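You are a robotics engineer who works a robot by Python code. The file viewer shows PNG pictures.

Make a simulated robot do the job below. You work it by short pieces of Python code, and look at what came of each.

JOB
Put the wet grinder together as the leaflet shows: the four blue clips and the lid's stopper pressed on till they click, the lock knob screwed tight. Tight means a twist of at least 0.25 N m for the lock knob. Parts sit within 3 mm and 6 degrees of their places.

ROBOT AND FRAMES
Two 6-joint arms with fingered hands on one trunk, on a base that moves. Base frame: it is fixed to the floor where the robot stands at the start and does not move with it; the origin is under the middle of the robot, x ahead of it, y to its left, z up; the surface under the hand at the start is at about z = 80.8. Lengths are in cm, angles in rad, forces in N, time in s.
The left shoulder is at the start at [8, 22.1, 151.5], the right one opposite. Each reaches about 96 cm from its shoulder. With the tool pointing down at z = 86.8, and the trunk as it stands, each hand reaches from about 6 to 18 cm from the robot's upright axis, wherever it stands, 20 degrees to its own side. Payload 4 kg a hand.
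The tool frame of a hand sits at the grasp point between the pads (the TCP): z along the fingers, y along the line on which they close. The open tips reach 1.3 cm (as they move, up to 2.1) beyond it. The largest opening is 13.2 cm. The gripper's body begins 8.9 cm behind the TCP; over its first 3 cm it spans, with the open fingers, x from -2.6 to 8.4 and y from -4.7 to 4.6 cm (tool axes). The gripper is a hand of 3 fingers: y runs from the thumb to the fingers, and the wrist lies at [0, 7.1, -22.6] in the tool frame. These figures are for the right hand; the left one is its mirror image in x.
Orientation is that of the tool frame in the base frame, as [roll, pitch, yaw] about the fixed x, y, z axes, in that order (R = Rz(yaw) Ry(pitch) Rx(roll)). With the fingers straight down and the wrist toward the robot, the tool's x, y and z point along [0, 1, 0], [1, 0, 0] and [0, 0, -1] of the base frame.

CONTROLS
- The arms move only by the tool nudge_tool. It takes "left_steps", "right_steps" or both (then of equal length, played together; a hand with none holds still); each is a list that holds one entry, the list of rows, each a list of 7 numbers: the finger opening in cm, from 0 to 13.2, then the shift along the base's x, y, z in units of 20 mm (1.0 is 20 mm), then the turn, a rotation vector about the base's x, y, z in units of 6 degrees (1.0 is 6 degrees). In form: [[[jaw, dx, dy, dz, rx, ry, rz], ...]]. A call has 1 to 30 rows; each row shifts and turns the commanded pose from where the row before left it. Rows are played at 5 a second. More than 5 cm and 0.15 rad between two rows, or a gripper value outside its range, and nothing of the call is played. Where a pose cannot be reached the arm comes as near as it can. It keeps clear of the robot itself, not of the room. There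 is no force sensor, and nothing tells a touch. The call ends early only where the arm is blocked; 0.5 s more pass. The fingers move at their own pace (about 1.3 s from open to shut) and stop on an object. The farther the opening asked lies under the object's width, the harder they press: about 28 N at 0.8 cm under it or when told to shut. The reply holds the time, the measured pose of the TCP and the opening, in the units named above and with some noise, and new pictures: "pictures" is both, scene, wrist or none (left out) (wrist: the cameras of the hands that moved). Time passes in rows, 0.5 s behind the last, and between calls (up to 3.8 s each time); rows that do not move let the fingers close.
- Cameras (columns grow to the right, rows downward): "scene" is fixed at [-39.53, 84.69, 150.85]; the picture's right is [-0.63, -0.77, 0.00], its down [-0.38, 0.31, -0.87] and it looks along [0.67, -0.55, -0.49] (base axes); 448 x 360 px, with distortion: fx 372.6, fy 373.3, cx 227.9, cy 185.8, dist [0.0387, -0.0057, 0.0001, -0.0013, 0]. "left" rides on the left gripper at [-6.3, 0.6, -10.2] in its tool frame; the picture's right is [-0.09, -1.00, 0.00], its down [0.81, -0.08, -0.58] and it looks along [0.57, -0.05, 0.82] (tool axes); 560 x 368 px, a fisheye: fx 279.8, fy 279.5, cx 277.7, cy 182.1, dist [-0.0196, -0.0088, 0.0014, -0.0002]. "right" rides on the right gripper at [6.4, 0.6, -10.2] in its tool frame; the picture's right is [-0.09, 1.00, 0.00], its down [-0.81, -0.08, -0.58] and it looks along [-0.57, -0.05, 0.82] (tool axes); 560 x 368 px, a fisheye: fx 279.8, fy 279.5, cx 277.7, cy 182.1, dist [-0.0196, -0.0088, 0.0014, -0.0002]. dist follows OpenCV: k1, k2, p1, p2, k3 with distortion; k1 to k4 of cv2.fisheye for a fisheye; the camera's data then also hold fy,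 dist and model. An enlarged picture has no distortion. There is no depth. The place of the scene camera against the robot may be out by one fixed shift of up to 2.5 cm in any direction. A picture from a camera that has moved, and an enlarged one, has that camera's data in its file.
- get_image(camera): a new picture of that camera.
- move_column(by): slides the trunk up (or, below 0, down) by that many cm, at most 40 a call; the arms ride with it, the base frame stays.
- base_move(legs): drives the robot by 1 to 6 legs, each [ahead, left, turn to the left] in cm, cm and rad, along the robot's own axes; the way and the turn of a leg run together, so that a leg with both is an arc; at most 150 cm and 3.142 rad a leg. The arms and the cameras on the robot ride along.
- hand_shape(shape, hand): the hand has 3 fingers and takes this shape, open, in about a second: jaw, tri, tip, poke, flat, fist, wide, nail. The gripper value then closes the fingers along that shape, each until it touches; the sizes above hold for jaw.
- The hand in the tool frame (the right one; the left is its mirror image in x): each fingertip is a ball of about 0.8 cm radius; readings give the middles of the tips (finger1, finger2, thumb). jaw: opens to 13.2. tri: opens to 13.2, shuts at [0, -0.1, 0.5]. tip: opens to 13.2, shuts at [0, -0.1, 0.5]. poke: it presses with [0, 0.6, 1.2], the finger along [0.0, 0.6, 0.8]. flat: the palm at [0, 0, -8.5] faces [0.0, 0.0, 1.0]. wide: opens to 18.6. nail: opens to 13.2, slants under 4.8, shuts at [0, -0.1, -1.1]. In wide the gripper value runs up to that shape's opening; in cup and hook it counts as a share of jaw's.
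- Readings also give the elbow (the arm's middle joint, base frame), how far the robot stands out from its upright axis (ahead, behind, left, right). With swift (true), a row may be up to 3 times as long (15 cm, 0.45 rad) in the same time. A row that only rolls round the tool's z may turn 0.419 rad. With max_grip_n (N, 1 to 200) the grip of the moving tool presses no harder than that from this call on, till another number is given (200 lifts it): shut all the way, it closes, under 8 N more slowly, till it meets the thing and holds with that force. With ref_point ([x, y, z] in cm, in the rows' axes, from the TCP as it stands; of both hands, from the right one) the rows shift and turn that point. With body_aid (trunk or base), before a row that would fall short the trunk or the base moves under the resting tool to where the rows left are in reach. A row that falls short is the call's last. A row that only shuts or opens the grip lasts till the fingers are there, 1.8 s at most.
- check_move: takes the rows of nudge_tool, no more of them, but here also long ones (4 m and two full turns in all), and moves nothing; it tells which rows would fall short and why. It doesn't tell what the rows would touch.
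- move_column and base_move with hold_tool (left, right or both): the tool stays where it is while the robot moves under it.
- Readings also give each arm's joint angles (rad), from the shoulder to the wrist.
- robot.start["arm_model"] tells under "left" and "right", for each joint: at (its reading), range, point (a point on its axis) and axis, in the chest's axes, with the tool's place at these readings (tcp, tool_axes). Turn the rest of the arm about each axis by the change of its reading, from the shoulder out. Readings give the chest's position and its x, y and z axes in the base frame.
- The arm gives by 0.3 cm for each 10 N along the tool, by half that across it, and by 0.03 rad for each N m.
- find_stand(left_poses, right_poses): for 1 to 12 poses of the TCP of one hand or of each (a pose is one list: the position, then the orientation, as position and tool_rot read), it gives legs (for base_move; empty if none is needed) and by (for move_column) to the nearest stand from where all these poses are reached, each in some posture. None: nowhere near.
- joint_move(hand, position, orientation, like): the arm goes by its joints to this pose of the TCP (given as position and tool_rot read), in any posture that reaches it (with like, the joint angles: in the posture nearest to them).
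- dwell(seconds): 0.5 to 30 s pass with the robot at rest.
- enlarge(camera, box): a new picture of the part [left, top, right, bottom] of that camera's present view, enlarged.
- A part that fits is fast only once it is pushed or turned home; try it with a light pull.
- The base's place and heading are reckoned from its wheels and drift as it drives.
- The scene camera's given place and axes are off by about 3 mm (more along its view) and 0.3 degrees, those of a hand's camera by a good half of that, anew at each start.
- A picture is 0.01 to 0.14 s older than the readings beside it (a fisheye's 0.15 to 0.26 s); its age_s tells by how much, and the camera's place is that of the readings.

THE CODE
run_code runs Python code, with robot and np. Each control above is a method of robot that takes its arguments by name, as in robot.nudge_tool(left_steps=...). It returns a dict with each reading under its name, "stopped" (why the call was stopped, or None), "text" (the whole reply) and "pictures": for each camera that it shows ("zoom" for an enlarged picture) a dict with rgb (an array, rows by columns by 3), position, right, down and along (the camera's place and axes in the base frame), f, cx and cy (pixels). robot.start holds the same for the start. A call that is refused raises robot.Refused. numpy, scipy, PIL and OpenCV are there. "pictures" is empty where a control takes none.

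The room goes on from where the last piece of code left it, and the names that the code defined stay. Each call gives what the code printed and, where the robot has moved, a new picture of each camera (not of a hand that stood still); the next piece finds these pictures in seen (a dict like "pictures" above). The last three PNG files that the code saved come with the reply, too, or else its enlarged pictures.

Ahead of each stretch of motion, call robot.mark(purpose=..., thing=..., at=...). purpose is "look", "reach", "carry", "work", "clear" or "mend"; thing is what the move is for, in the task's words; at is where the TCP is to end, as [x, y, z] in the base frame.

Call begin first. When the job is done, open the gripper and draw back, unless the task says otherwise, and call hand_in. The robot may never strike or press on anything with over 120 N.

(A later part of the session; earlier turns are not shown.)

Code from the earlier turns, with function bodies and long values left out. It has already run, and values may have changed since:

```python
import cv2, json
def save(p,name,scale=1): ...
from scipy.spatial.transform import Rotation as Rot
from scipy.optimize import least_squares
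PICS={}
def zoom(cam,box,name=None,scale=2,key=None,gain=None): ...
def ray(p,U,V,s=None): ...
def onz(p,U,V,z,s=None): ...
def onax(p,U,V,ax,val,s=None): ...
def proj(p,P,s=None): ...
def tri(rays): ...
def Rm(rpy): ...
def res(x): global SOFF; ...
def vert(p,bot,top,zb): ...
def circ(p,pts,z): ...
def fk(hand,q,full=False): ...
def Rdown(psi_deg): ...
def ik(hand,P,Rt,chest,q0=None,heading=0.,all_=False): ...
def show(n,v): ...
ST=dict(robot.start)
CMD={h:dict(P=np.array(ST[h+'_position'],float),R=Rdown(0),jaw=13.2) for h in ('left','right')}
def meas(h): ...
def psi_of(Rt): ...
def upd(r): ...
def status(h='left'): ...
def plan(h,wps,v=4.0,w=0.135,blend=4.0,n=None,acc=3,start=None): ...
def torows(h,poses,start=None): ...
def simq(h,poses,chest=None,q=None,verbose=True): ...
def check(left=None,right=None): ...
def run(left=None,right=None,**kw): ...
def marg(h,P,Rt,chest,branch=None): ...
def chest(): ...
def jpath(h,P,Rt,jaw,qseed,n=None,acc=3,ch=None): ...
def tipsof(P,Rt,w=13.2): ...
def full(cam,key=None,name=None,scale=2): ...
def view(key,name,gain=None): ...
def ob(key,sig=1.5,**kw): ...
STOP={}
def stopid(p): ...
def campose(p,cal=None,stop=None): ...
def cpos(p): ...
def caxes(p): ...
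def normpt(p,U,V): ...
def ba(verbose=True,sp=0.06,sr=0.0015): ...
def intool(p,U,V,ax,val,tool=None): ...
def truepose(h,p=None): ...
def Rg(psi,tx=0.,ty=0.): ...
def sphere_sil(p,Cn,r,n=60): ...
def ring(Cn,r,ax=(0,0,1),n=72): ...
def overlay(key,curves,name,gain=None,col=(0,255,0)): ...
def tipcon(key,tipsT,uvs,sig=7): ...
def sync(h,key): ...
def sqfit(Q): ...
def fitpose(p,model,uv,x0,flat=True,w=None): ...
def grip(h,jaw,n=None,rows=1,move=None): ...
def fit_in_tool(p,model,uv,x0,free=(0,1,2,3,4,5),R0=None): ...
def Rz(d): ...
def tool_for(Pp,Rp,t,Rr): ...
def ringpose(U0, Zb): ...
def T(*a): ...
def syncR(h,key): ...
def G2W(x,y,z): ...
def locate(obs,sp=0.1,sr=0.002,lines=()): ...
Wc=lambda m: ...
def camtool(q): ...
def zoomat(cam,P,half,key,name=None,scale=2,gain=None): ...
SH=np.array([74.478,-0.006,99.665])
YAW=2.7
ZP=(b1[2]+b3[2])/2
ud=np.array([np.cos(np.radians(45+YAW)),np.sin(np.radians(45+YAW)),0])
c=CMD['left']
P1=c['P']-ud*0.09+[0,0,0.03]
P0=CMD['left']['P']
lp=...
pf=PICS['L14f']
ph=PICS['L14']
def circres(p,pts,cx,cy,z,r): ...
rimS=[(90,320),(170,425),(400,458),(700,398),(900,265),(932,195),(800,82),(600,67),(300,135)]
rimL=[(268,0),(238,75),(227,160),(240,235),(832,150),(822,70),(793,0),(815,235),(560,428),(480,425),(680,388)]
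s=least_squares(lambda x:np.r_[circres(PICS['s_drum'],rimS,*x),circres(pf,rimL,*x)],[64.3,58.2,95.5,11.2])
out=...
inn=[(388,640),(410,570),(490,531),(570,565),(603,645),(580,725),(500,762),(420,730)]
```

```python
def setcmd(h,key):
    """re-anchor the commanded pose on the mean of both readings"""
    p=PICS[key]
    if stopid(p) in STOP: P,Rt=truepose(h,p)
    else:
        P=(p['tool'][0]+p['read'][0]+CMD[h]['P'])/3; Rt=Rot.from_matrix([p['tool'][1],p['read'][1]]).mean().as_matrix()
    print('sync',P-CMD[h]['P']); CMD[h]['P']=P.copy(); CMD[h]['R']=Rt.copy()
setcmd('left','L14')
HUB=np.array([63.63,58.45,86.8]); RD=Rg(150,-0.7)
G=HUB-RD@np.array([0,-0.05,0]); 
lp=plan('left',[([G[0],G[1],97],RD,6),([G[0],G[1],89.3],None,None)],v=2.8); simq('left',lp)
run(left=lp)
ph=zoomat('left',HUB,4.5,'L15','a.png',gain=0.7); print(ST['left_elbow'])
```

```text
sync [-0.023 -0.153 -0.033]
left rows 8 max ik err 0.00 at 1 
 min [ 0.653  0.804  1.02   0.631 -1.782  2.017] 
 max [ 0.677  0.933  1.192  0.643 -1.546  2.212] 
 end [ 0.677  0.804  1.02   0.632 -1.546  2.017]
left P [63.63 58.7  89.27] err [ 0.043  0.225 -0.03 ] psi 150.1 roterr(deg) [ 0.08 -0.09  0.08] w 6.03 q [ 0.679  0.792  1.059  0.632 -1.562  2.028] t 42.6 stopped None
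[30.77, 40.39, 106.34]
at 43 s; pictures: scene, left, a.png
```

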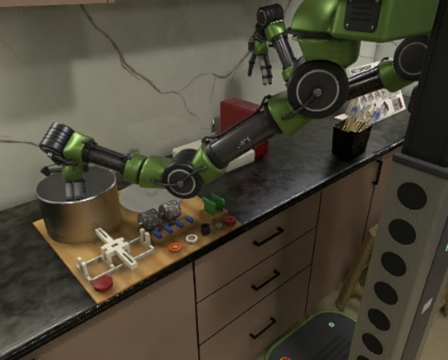

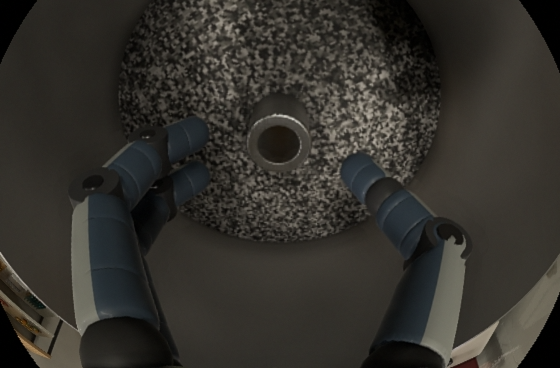

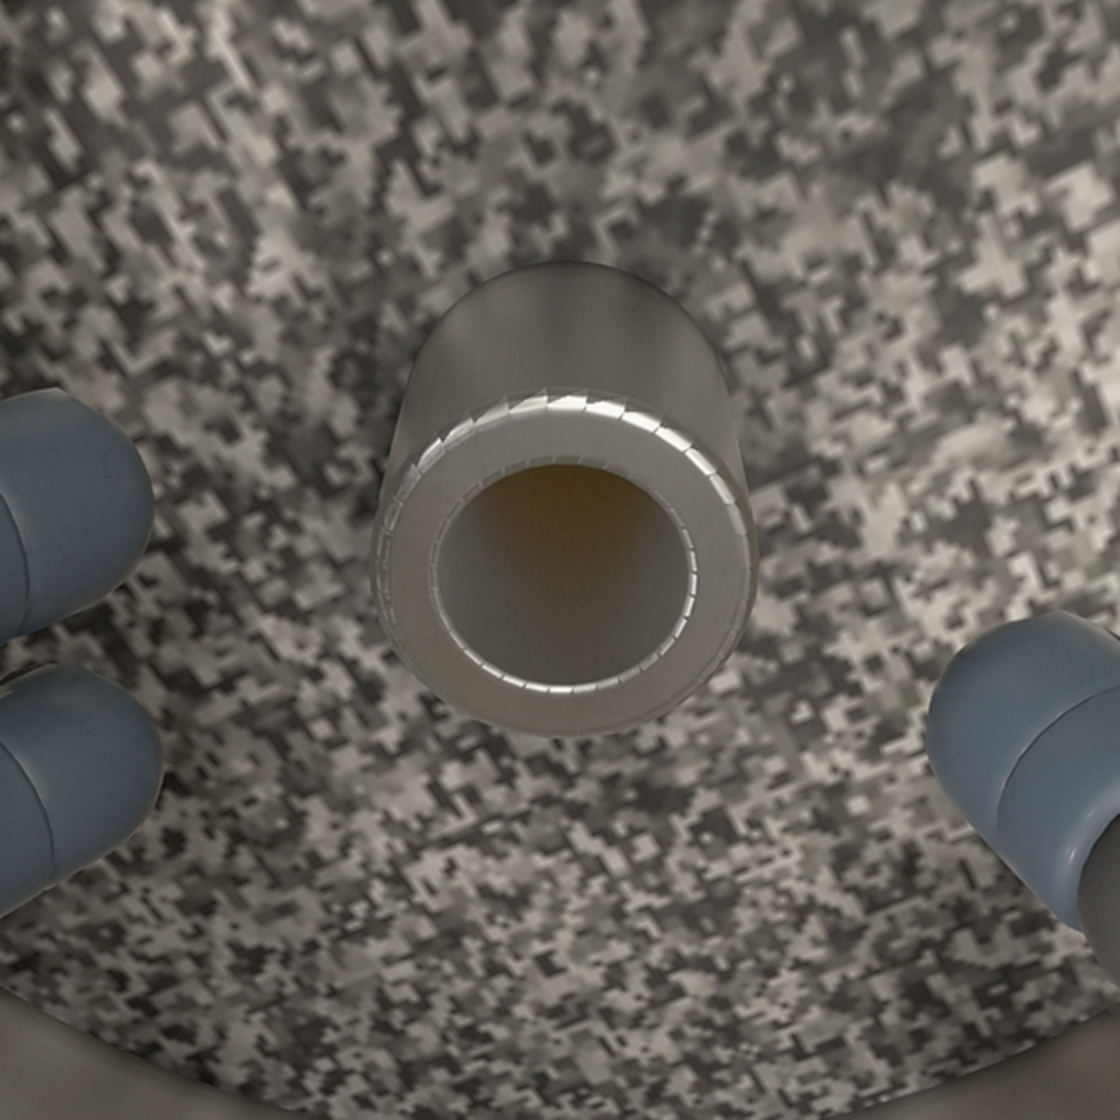

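```python
inn2=[(438,580),(470,500),(560,464),(650,495),(689,580),(650,655),(560,686),(470,655)]
bs2=[(400,410),(440,315),(500,272),(565,260),(640,275),(700,320),(735,400)]; bs1=[(375,495),(420,440),(510,412),(590,440),(645,505),(662,570)]
def f(x): 
    cx,cy,zt,zb_,ri,ro=x
    return np.r_[circres(PICS['L14'],inn,cx,cy,zt,ri),circres(ph,inn2,cx,cy,zt,ri),circres(PICS['L14'],bs1,cx,cy,zb_,ro),circres(ph,bs2,cx,cy,zb_,ro)]
s=least_squares(f,[63.6,58.4,86.8,83.8,1.1,1.7]); print(s.x,np.abs(s.fun).max())
for z in (86.6,86.8,87): print(z,circ(ph,inn2,z)[0])
for z in (83.6,83.8,84): print(z,circ(ph,bs2,z)[0])
Pt,Rt=ph['tool']; c_=circ(ph,inn2,s.x[2])[0]; rel=np.r_[c_[:2],s.x[2]]-Pt; print('rel',rel,Rt.T@rel)
```

```text
[63.562 58.324 86.302 82.539  1.134  1.795] 0.09974263391002824
86.6 [63.647 58.453  1.123]
86.8 [63.692 58.546  1.105]
87 [63.737 58.639  1.088]
83.6 [63.756 58.642  1.753]
83.8 [63.791 58.715  1.731]
84 [63.826 58.788  1.709]
rel [-0.044 -0.439 -3.01 ] [ 0.412 -0.225  3.005]
at 43 s; pictures: none, as the robot has not moved
```

```python
rel=np.array([63.70,58.55,86.82])-Pt; print(rel)
G=CMD['left']['P']+rel-RD@np.array([0,-0.1,0])+[0,0,-0.95]
lp=plan('left',[(G,None,5.2)],v=1.2,acc=2); run(left=lp)
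grip('left',0.0,200)
ph=zoomat('left',HUB,4.5,'L16','a.png',gain=0.7)
```

```text
[ 0.075 -0.204 -2.492]
left P [63.45 58.38 85.85] err [-0.125  0.059 -0.009] psi 150.1 roterr(deg) [ 0.08 -0.09  0.08] w 5.17 q [ 0.675  0.77   0.998  0.632 -1.492  1.981] t 44.0 stopped None
left P [63.56 58.32 85.69] err [-0.015 -0.001 -0.169] psi 150.2 roterr(deg) [0.14 0.01 0.19] w 2.66 q [ 0.675  0.768  1.002  0.63  -1.491  1.984] t 46.2 stopped None
[[-1.1, 1.95, 0.55], [1.21, 1.68, 0.38], [0.06, -2.08, 0.33]]
at 46 s; pictures: scene, left, a.png
```

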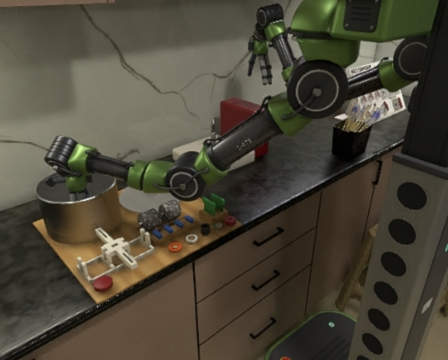

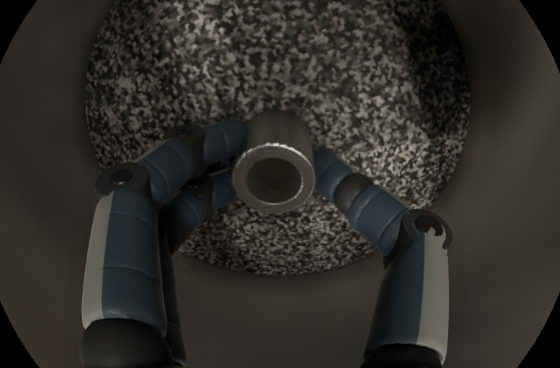

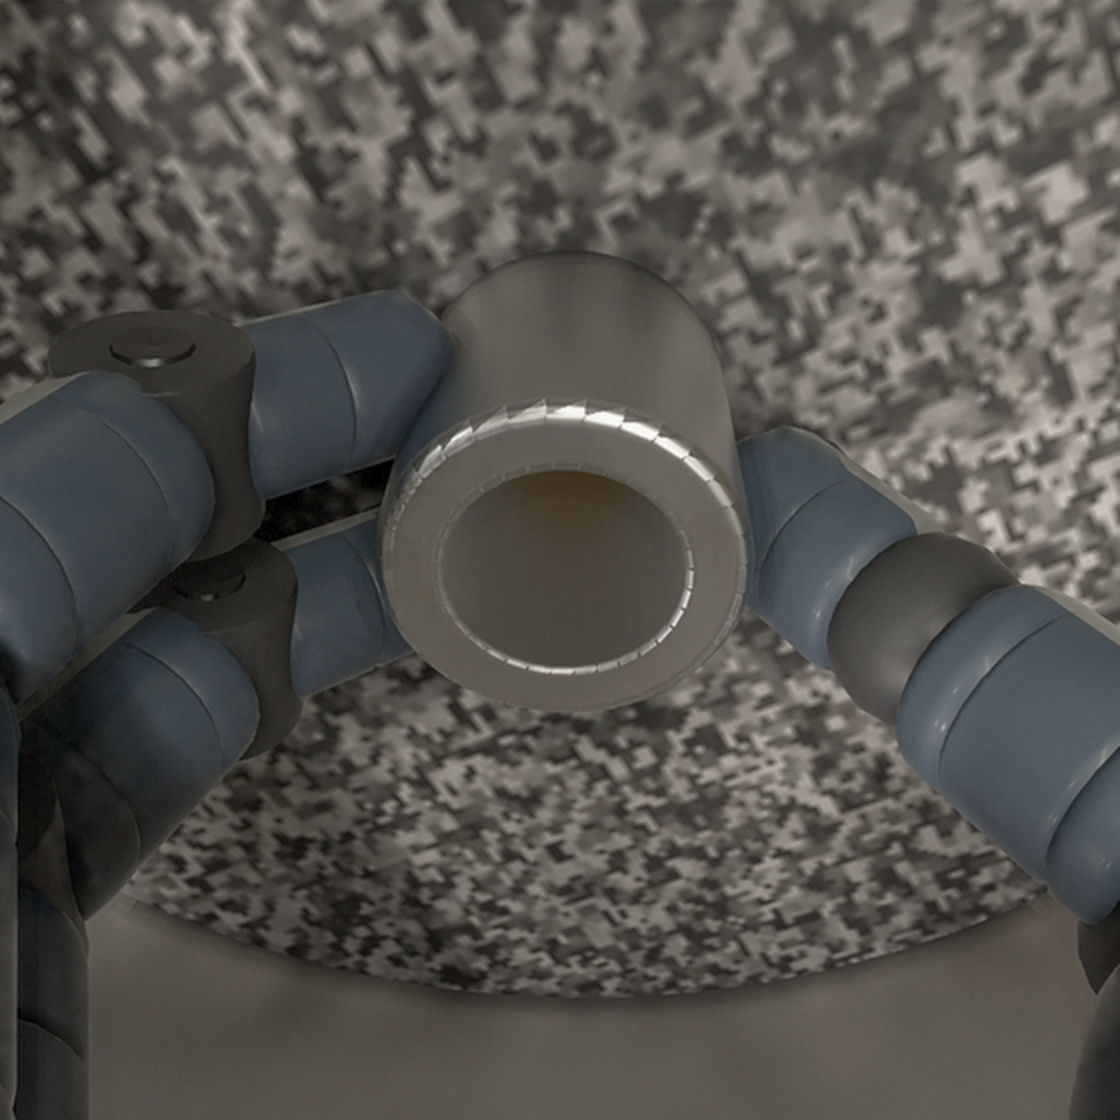

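```python
full('left','L16f'); PICS['L16f']['tool']=camtool(PICS['L16f'])
robot.mark(purpose='carry',thing='drum',at=[74.5,0,92])
P0=CMD['left']['P']
lp=plan('left',[(P0+[0,0,3.5],None,None)],v=0.8,acc=3); run(left=lp); print(ST['left_fingertips'])
ph=zoomat('left',meas('left')[0]+[0,0,1],4.5,'L17','a.png',gain=0.7)
zoomat('scene',[63.6,58.5,91],16,'s17','b.png',2.5);
```

```text
left P [63.58 58.45 89.57] err [0.005 0.129 0.211] psi 150.1 roterr(deg) [ 0.03 -0.06  0.08] w 2.52 q [ 0.677  0.784  1.089  0.632 -1.578  2.042] t 48.8 stopped None
[[-1.22, 2.07, 0.71], [1.28, 1.79, 0.49], [-0.07, -1.98, 0.28]]
at 49 s; pictures: scene, left, a.png, b.png
```

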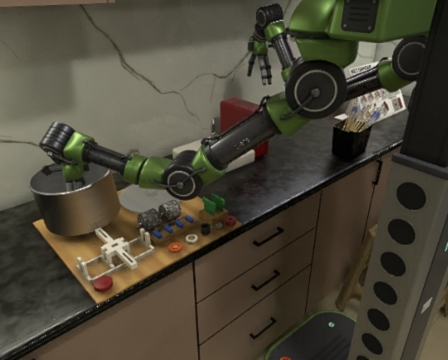

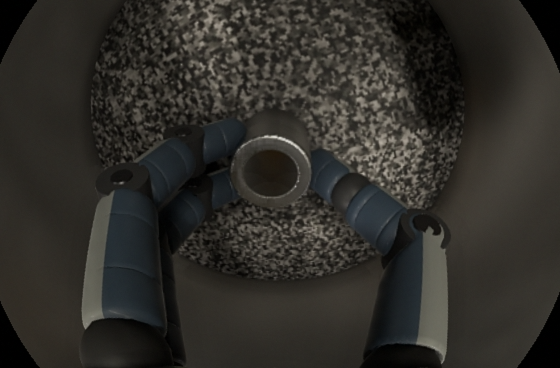

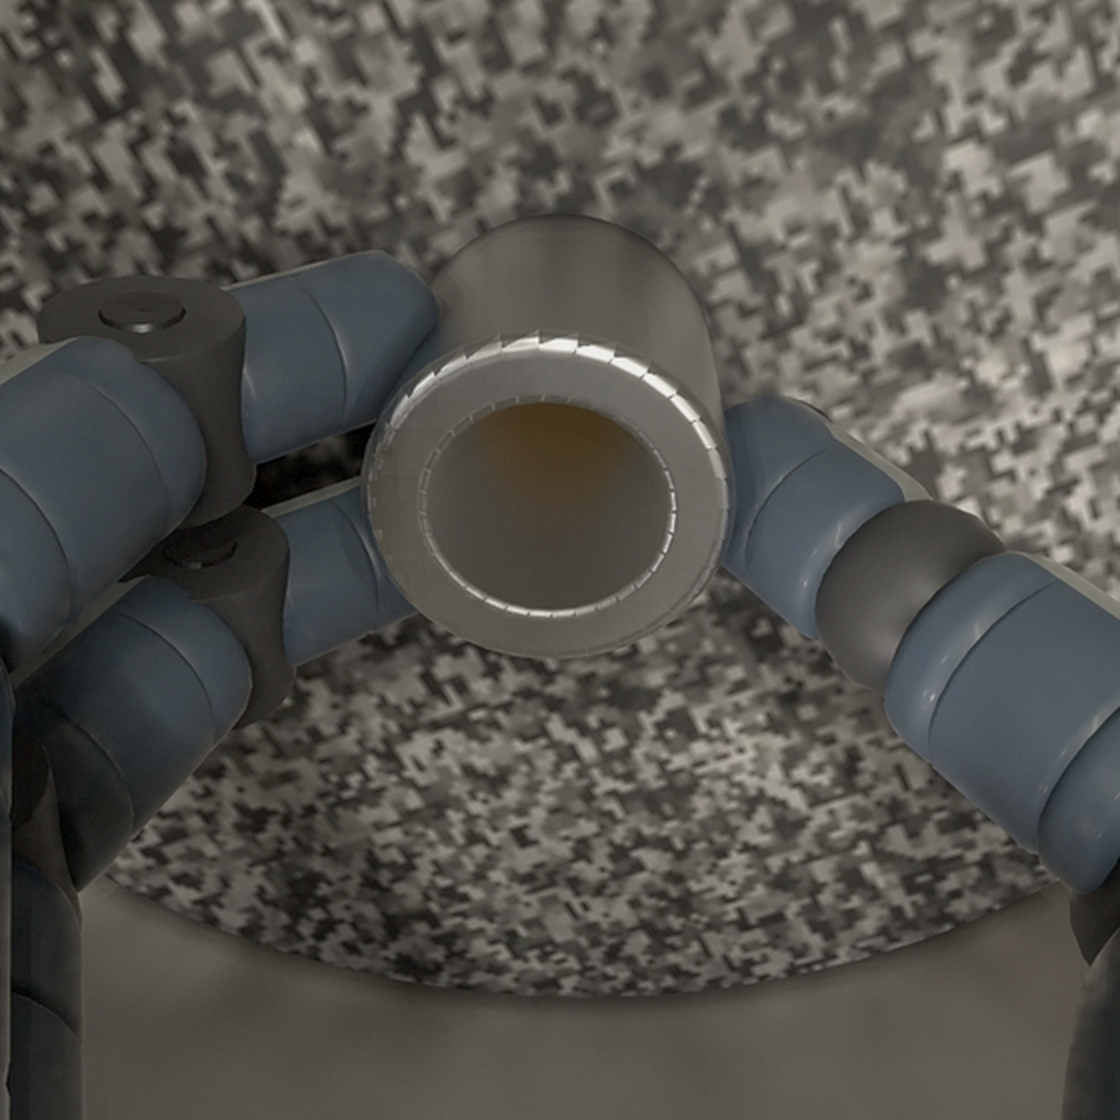

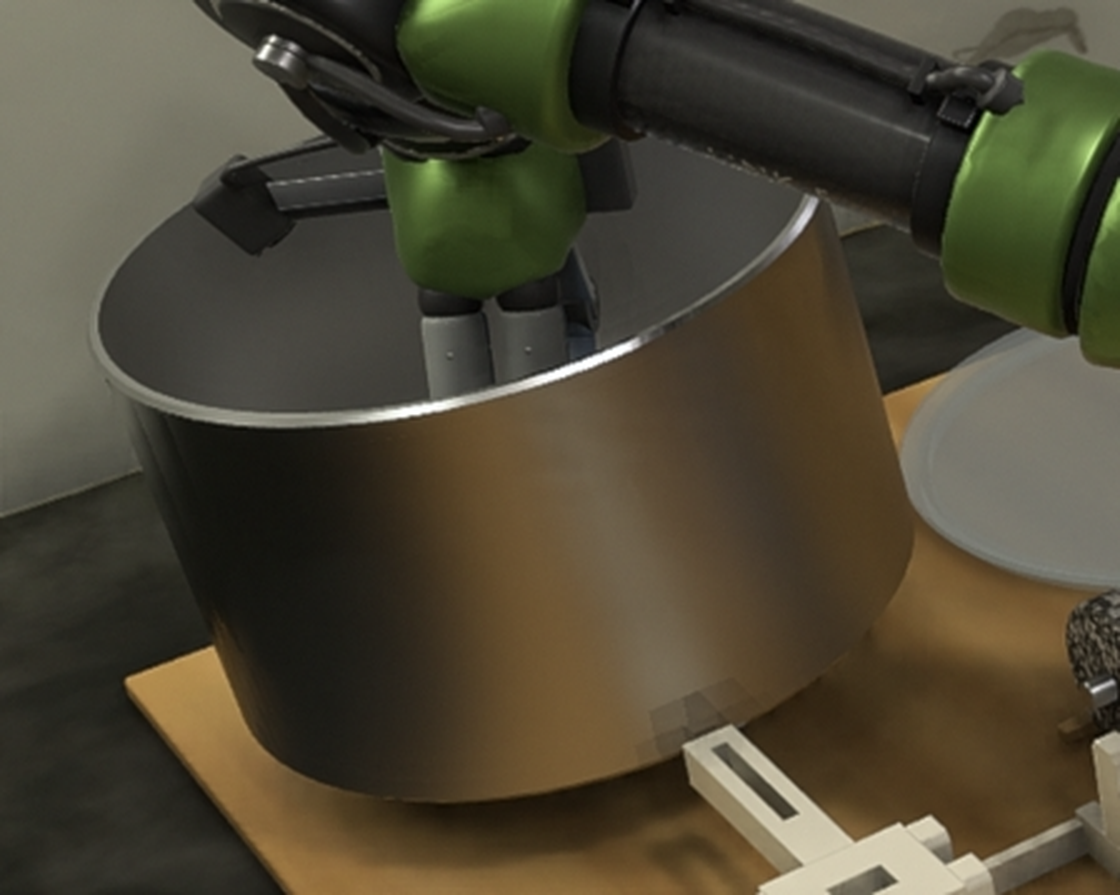

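```python
def gray(p): return cv2.cvtColor(np.ascontiguousarray(p['rgb'].astype(np.uint8)),cv2.COLOR_RGB2GRAY)
ref=PICS['L16f']; ph0=PICS['L16']
inn3=[(441,572),(475,500),(560,469),(650,497),(687,575),(650,645),(560,671),(475,645)]
for z in (86.7,86.8,86.9,87.0): print(z,circ(ph0,inn3,z)[0])
c_=circ(ph0,inn3,86.8)[0]; 
s=least_squares(lambda x:circres(ph0,inn3,*x,1.1),[63.6,58.4,86.8]); HUB0=s.x; print('hub top',HUB0)
flo=[(176,100),(172,200),(200,330),(400,490),(560,548),(700,520),(850,430),(938,250),(935,130)]
ref['s']=2
for dz in (2.8,3.0,3.2): print(dz,circ(ref,flo,HUB0[2]-dz))
ZF=HUB0[2]-3.0
g0=gray(ref); mask=np.zeros_like(g0); 
yy,xx=np.mgrid[:g0.shape[0],:g0.shape[1]]
mask[((yy<105)&(yy>8)&(xx>105)&(xx<455))|((xx>345)&(xx<450)&(yy<165)&(yy>8))|((yy>228)&(yy<258)&(xx>215)&(xx<350))]=255
pts0=cv2.goodFeaturesToTrack(g0,400,0.02,5,mask=mask)
MD=np.array([onz(ref,u,v,ZF,s=1) for u,v in pts0[:,0]])-HUB0
def drum_in_tool(x0=None):
    q=full('left'); q['tool']=camtool(q); q['s']=1
    cl=cv2.createCLAHE(2,(8,8))
    p1,st,er=cv2.calcOpticalFlowPyrLK(cl.apply(g0),cl.apply(gray(q)),pts0,None,winSize=(15,15),maxLevel=3)
    ok=st[:,0]==1; P,Rt=q['tool']; P0,R0_=ref['tool']; t0=R0_.T@(HUB0-P0); Rr0=R0_.T
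    def f(x):
        W=(MD[ok]@(Rot.from_rotvec(x[3:]).as_matrix()@Rr0).T+t0+x[:3])@Rt.T+P; return (proj(q,W)-p1[ok,0]).ravel()
    s=least_squares(f,np.zeros(6),loss='cauchy',f_scale=0.3)
    t=t0+s.x[:3]; Rr=Rot.from_rotvec(s.x[3:]).as_matrix()@Rr0
    print('n',ok.sum(),'med res %.2f'%np.median(np.abs(s.fun)),'t',t,'shift',s.x[:3],'rot',np.degrees(s.x[3:]),'axis world',Rt@Rr@[0,0,1])
    return t,Rr
tD,RDm=drum_in_tool()
```

```text
86.7 [63.519 58.255  1.156]
86.8 [63.551 58.317  1.144]
86.9 [63.582 58.379  1.131]
87.0 [63.614 58.441  1.119]
hub top [63.663 58.538 87.156]
2.8 (array([64.199, 59.348, 10.183]), np.float64(0.8999832634435325))
3.0 (array([64.16 , 59.267, 10.358]), np.float64(0.915398528962946))
3.2 (array([64.121, 59.187, 10.532]), np.float64(0.9308137930532165))
n 400 med res 0.08 t [-0.305  0.171 -1.08 ] shift [-0.068  0.14   0.315] rot [1.127 3.871 2.946] axis world [0.019 0.071 0.997]
at 49 s; pictures: none, as the robot has not moved
```

```python
def level(Rt,Rr,psi=None):
    a=Rt@Rr@[0,0,1]; v=np.cross(a,[0,0,1]); Rn=Rot.from_rotvec(v/np.linalg.norm(v)*np.arcsin(np.linalg.norm(v))).as_matrix()@Rt
    return Rn if psi is None else Rz(psi-psi_of(Rn))@Rn
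setcmd('left','L17')
tD=tD+np.array([0.1,0,0.15])   # two-view depth of the hub's top is a little lower
RL=level(CMD['left']['R'],RDm); RE=level(CMD['left']['R'],RDm,141)
PE=np.array([SH[0],SH[1]+0.3,106.9])-RE@tD; P0=CMD['left']['P']
lp=plan('left',[(P0+[0,-1,6],RL,None),([70,33,105],None,None),([73.5,12,106.5],RE,None),(PE,RE,None)],v=2.8,w=0.04,blend=8,acc=6)
simq('left',lp); print(len(lp)); print(np.array([q[0] for q in lp])[::2])
run(left=lp); print(ST['left_fingertips'])
tD2,RD2=drum_in_tool()
ph=zoomat('left',meas('left')[0]+[0,0,1],4.5,'L18','a.png',gain=0.7)
zoomat('scene',[74.5,0,103],16,'s18','b.png',2.5); full('right','R18f','c.png');
```

```text
sync [0.005 0.118 0.112]
left rows 29 max ik err 0.00 at 27 
 min [-0.311  0.744  1.069  0.175 -1.757  2.037] 
 max [ 0.673  0.972  1.54   0.626 -1.531  2.798] 
 end [-0.311  0.972  1.206  0.175 -1.531  2.798]
29
[[ 63.581  58.364  89.926]
 [ 63.581  57.985  92.2  ]
 [ 63.875  56.385  95.508]
 [ 65.094  51.68   97.717]
 [ 66.409  46.673  99.669]
 [ 67.724  41.667 101.621]
 [ 69.002  36.621 103.432]
 [ 70.145  31.43  104.726]
 [ 71.149  26.09  105.484]
 [ 72.058  20.649 105.882]
 [ 72.941  15.202 106.235]
 [ 73.644   9.73  106.329]
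 [ 74.115   4.688 106.164]
 [ 74.385   1.476 106.016]
 [ 74.501   0.099 105.953]]
left P [ 74.57   0.19 105.89] err [ 0.069  0.091 -0.063] psi 141.4 roterr(deg) [-0.02  0.18  0.4 ] w 2.48 q [-0.311  0.969  1.236  0.166 -1.55   2.806] t 55.8 stopped None
[[-1.22, 2.07, 0.71], [1.28, 1.79, 0.49], [-0.07, -1.98, 0.28]]
n 243 med res 34.16 t [ 0.82   0.129 -1.357] shift [1.057 0.098 0.038] rot [ -3.986 -35.417  12.309] axis world [-0.382 -0.504  0.775]
at 56 s; pictures: scene, left, a.png, b.png, c.png
```

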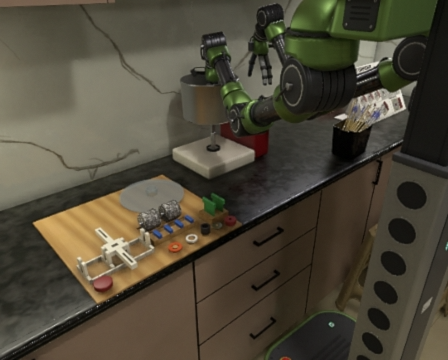

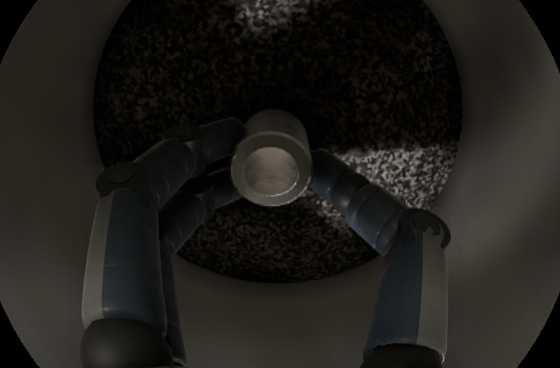

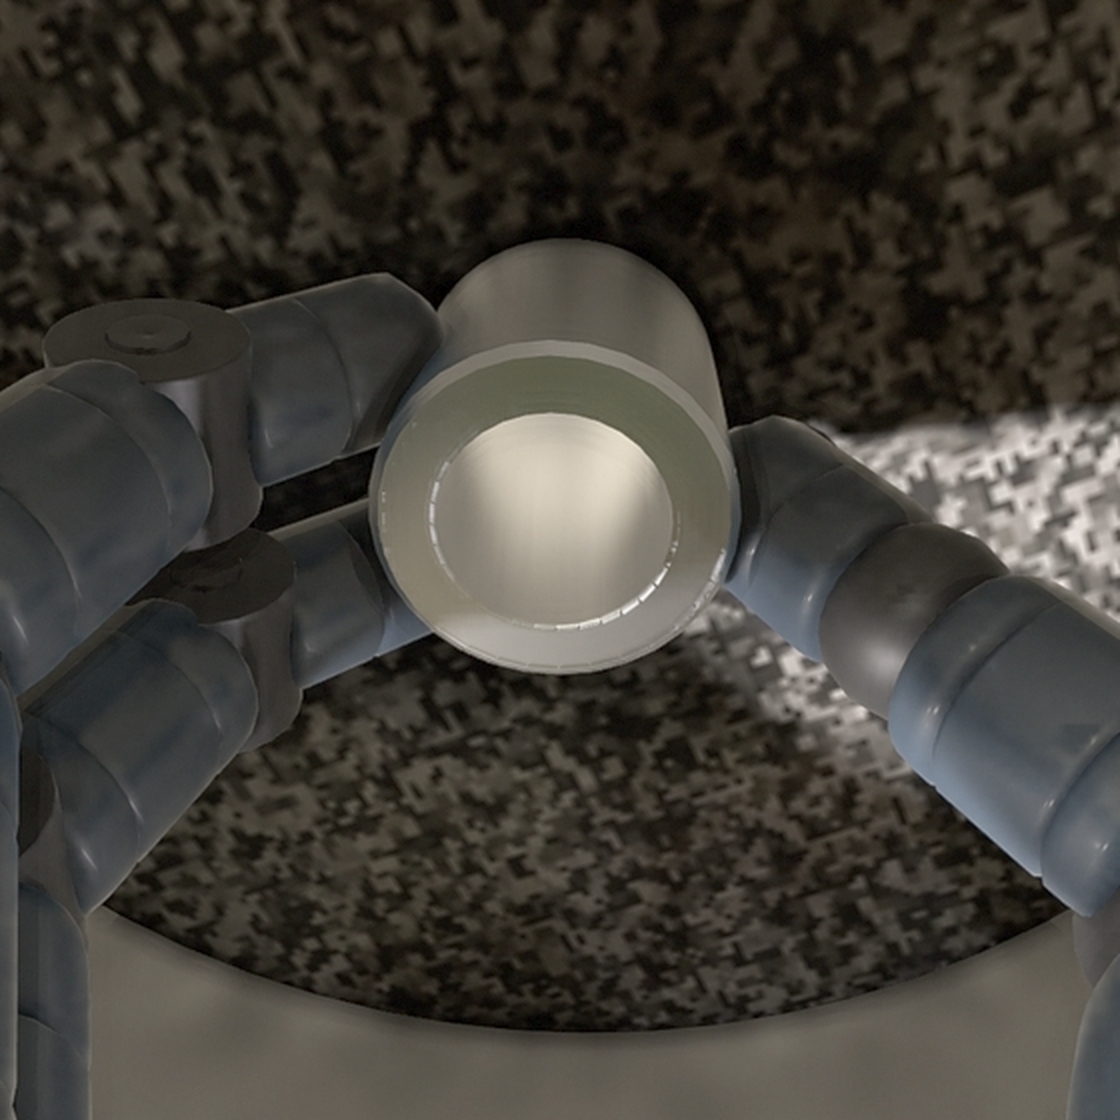

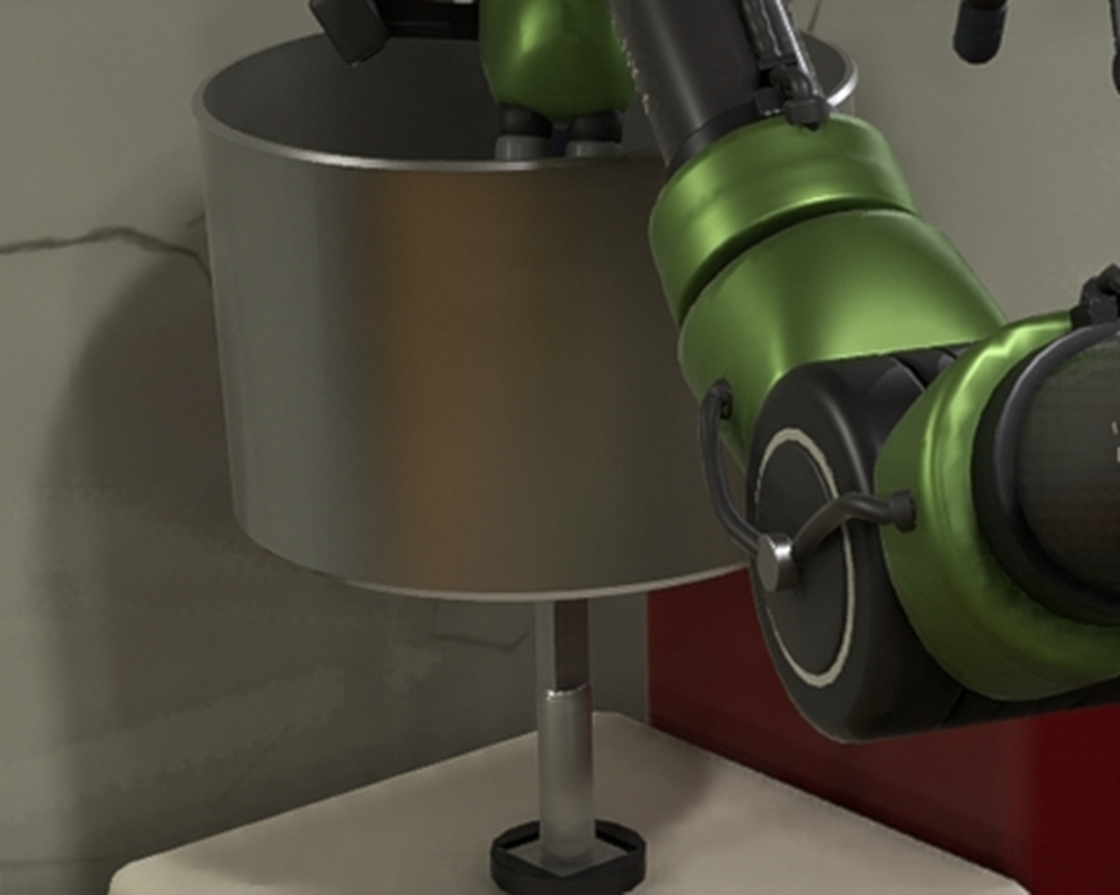

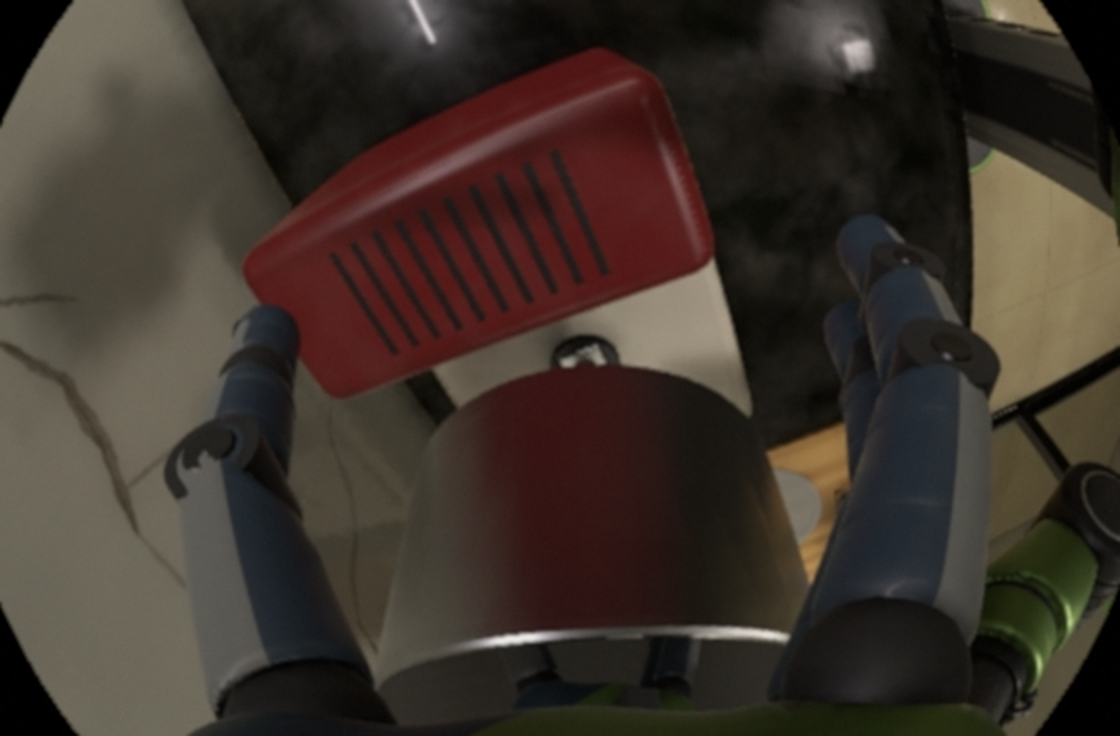

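```python
def norm(g):
    g=np.log(g.astype(np.float32)+6); m=cv2.GaussianBlur(g,(0,0),3); d=g-m; s=np.sqrt(cv2.GaussianBlur(d*d,(0,0),4))+0.02
    return np.clip(128+45*d/s,0,255).astype(np.uint8)
DX=np.r_[-0.068,0.14,0.315,np.radians([1.127,3.871,2.946])]
def drum_in_tool():
    global DX
    q=full('left'); q['tool']=camtool(q); q['s']=1
    P,Rt=q['tool']; P0,R0_=ref['tool']; t0=R0_.T@(HUB0-P0); Rr0=R0_.T
    pr=lambda x:proj(q,(MD@(Rot.from_rotvec(x[3:]).as_matrix()@Rr0).T+t0+x[:3])@Rt.T+P)
    for it in range(2):
        p1,st,er=cv2.calcOpticalFlowPyrLK(norm(g0),norm(gray(q)),pts0,pr(DX).astype(np.float32).reshape(-1,1,2),winSize=(21,21),maxLevel=1,flags=cv2.OPTFLOW_USE_INITIAL_FLOW)
        ok=(st[:,0]==1)&(er[:,0]<np.percentile(er[:,0],70))
        s=least_squares(lambda x:(pr(x)-p1[:,0])[ok].ravel(),DX,loss='cauchy',f_scale=0.4); DX=s.x
    t=t0+s.x[:3]; Rr=Rot.from_rotvec(s.x[3:]).as_matrix()@Rr0
    print('n',ok.sum(),'med res %.2f'%np.median(np.abs(s.fun)),'t',t,'shift',s.x[:3],'rot',np.degrees(s.x[3:]),'axis world',Rt@Rr@[0,0,1])
    return t,Rr
tD2,RD2=drum_in_tool()
ph=PICS['L18']; P,Rt=ph['tool']; a=Rt@RD2@[0,0,1]; top=P+Rt@tD2; print(top,a,'bottom',top-5.3*a)
overlay('L18',[ring(top,1.1,a),ring(top,1.6,a),ring(top-3.0*a,1.7,a),ring(top-3.0*a,10.9,a)],'a.png',0.6)
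cur=[ring(top-5.3*a,11.2,a),ring(top+9.05*a,11.2,a)]
PICS['R18f']['tool']=camtool(PICS['R18f'])
overlay('s18',cur+[SH,ring([SH[0],SH[1],94],1.0)],'b.png'); overlay('R18f',cur,'c.png',0.7)
```

```text
n 280 med res 0.06 t [-0.329  0.175 -0.963] shift [-0.092  0.144  0.432] rot [1.373 5.689 3.936] axis world [0.022 0.027 0.999]
[ 74.627   0.498 106.838] [0.022 0.027 0.999] bottom [ 74.512   0.356 101.542]
at 56 s; pictures: a.png, b.png, c.png
```

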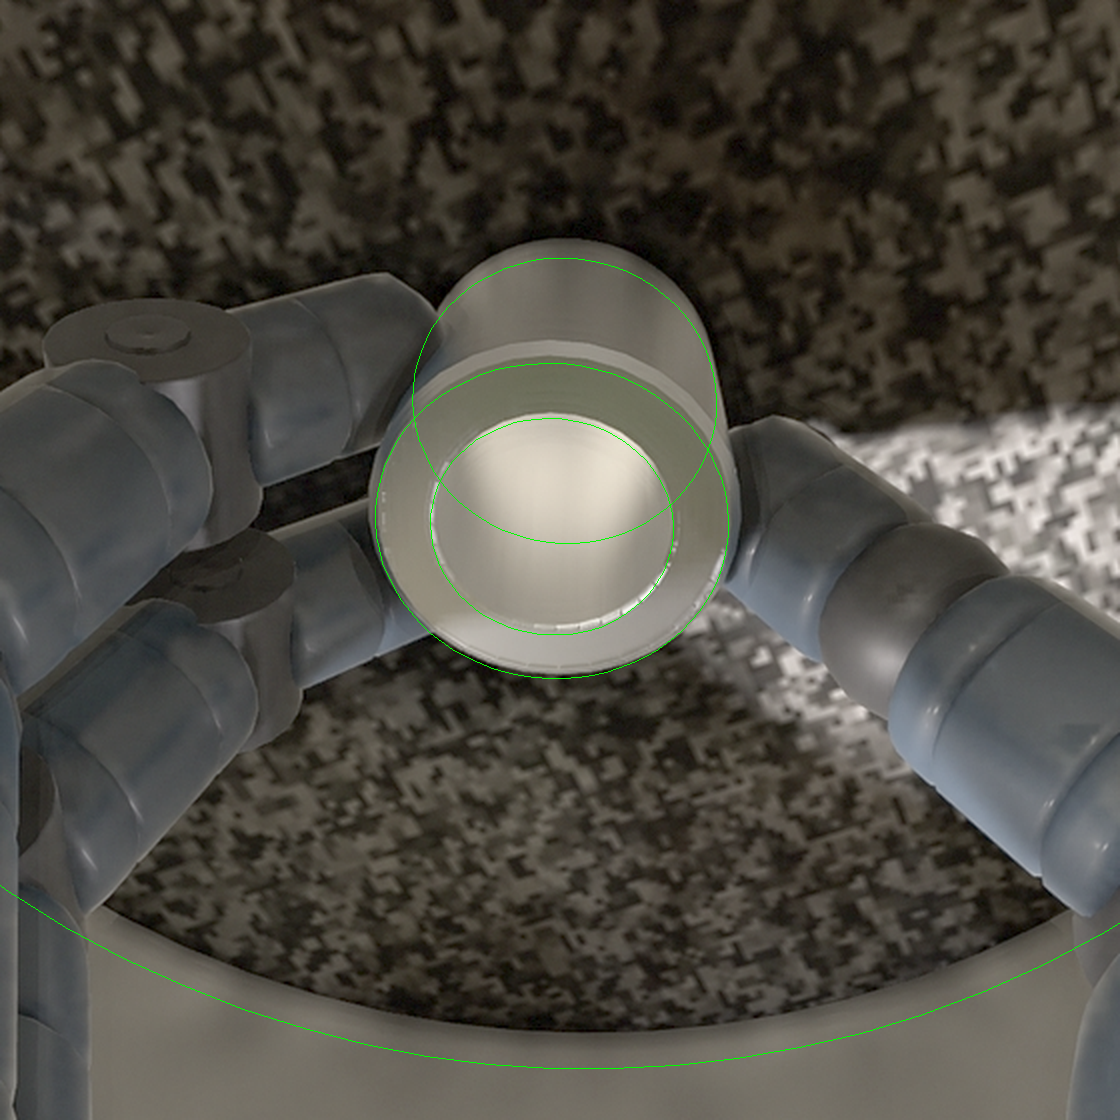

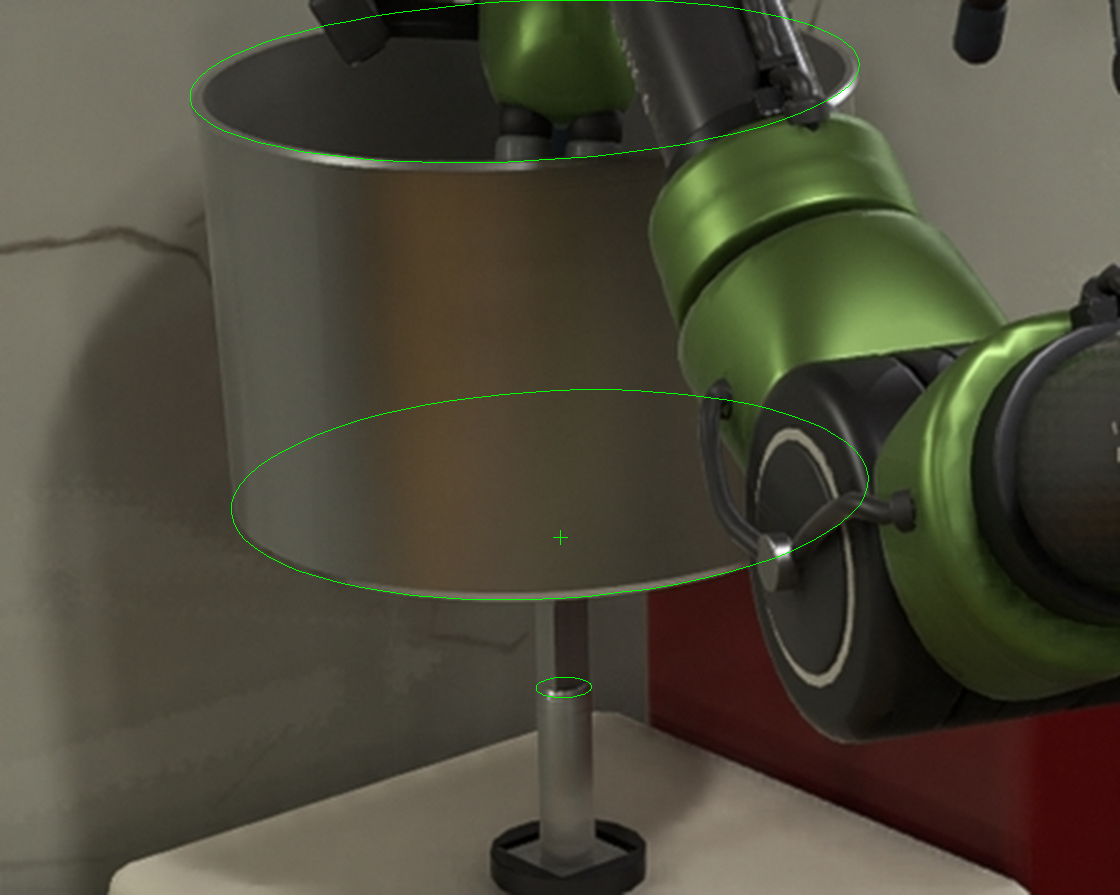

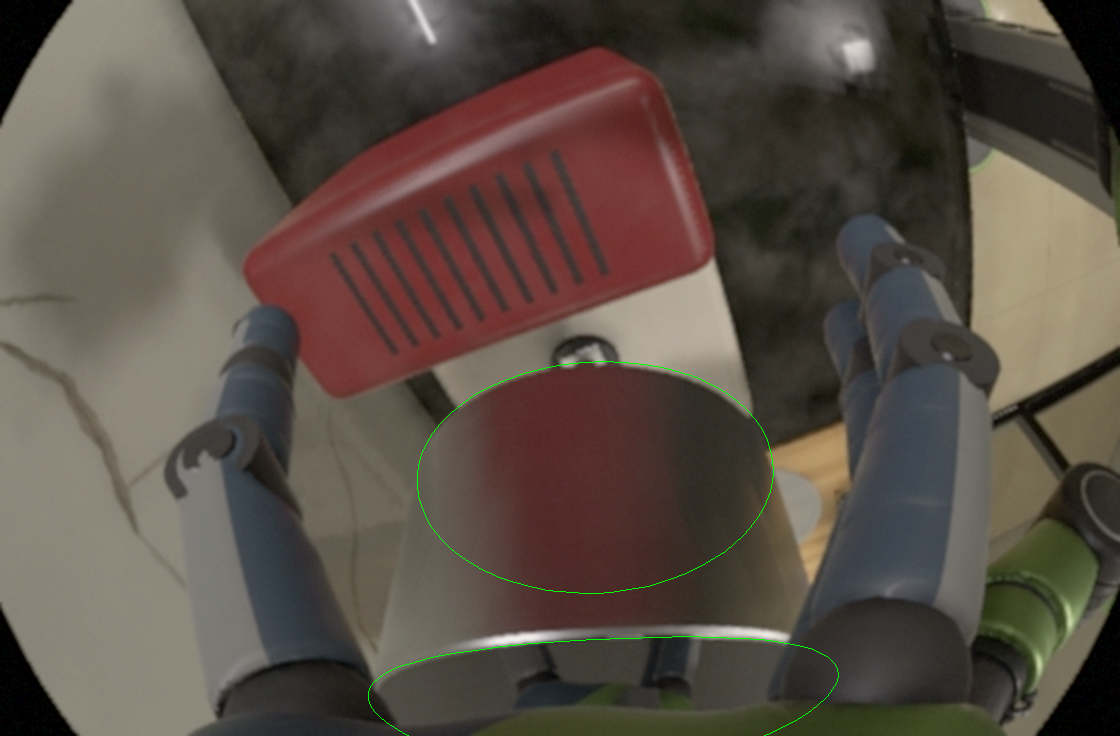

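```python
setcmd('left','L18')
tU=tD2+np.array([0.1,0,0.17])
RE=level(CMD['left']['R'],RD2,141)
def hubat(z,dx=0,dy=0): return np.array([SH[0]+dx,SH[1]+dy,z])-RE@tU
lp=plan('left',[(hubat(106.0),RE,None),(hubat(100.0),None,None)],v=0.9,w=0.02,blend=0.8,acc=3)
run(left=lp); print(ST['left_fingertips'])
tD3,RD3=drum_in_tool()
ph=zoomat('left',meas('left')[0]+[0,0,1],4.5,'L19','a.png',gain=0.7)
full('right','R19f','c.png');
```

```text
sync [ 0.048  0.066 -0.055]
left P [74.45 -0.41 99.2 ] err [-0.051 -0.199  0.018] psi 141.0 roterr(deg) [0.2  0.11 0.03] w 2.47 q [-0.33   0.867  1.22   0.134 -1.428  2.775] t 58.4 stopped None
[[-1.22, 2.07, 0.71], [1.28, 1.79, 0.49], [-0.07, -1.98, 0.28]]
n 280 med res 0.06 t [-0.331  0.174 -0.942] shift [-0.094  0.143  0.453] rot [1.354 6.092 4.215] axis world [0.007 0.001 1.   ]
at 58 s; pictures: scene, left, a.png, c.png
```

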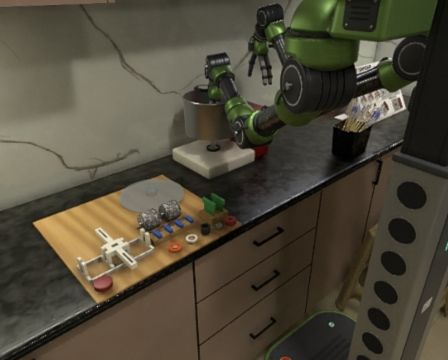

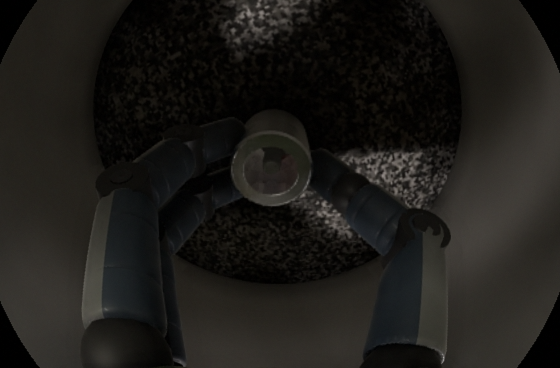

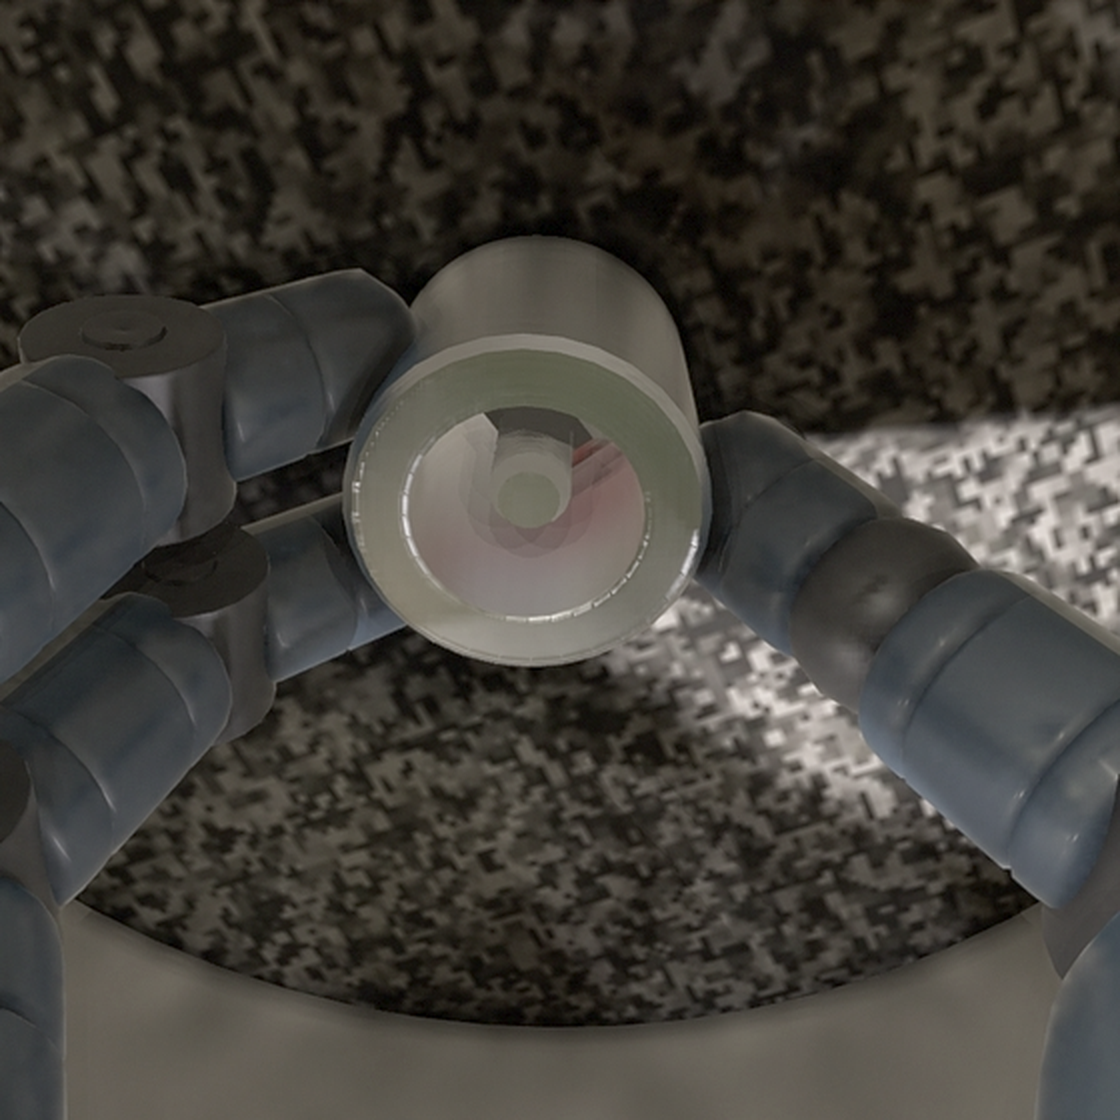

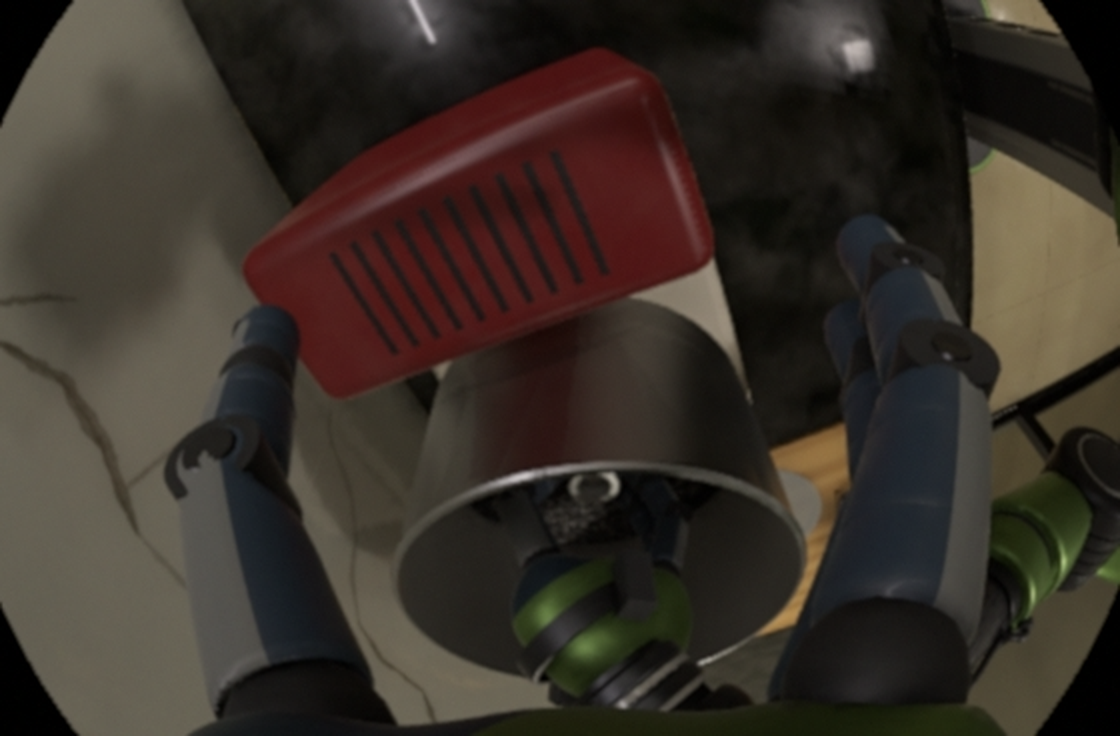

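```python
lp=plan('left',[(hubat(92.9),None,None)],v=0.8,acc=4)
run(left=lp); print(ST['left_fingertips'])
tD3,RD3=drum_in_tool()
ph=zoomat('left',meas('left')[0]+[0,0,1],4.5,'L20','a.png',gain=0.7)
zoomat('scene',[74.5,0,93],16,'s20','b.png',2.5);
```

```text
left P [74.31 -0.37 92.33] err [-0.191 -0.159  0.248] psi 141.0 roterr(deg) [ 0.34 -0.08  0.02] w 2.47 q [-0.33   0.799  1.141  0.14  -1.281  2.754] t 61.1 stopped None
[[-1.22, 2.07, 0.71], [1.28, 1.79, 0.49], [-0.07, -1.98, 0.28]]
n 280 med res 0.07 t [-0.326  0.184 -0.927] shift [-0.089  0.153  0.467] rot [1.531 6.037 4.404] axis world [0.001 0.002 1.   ]
at 61 s; pictures: scene, left, a.png, b.png
```

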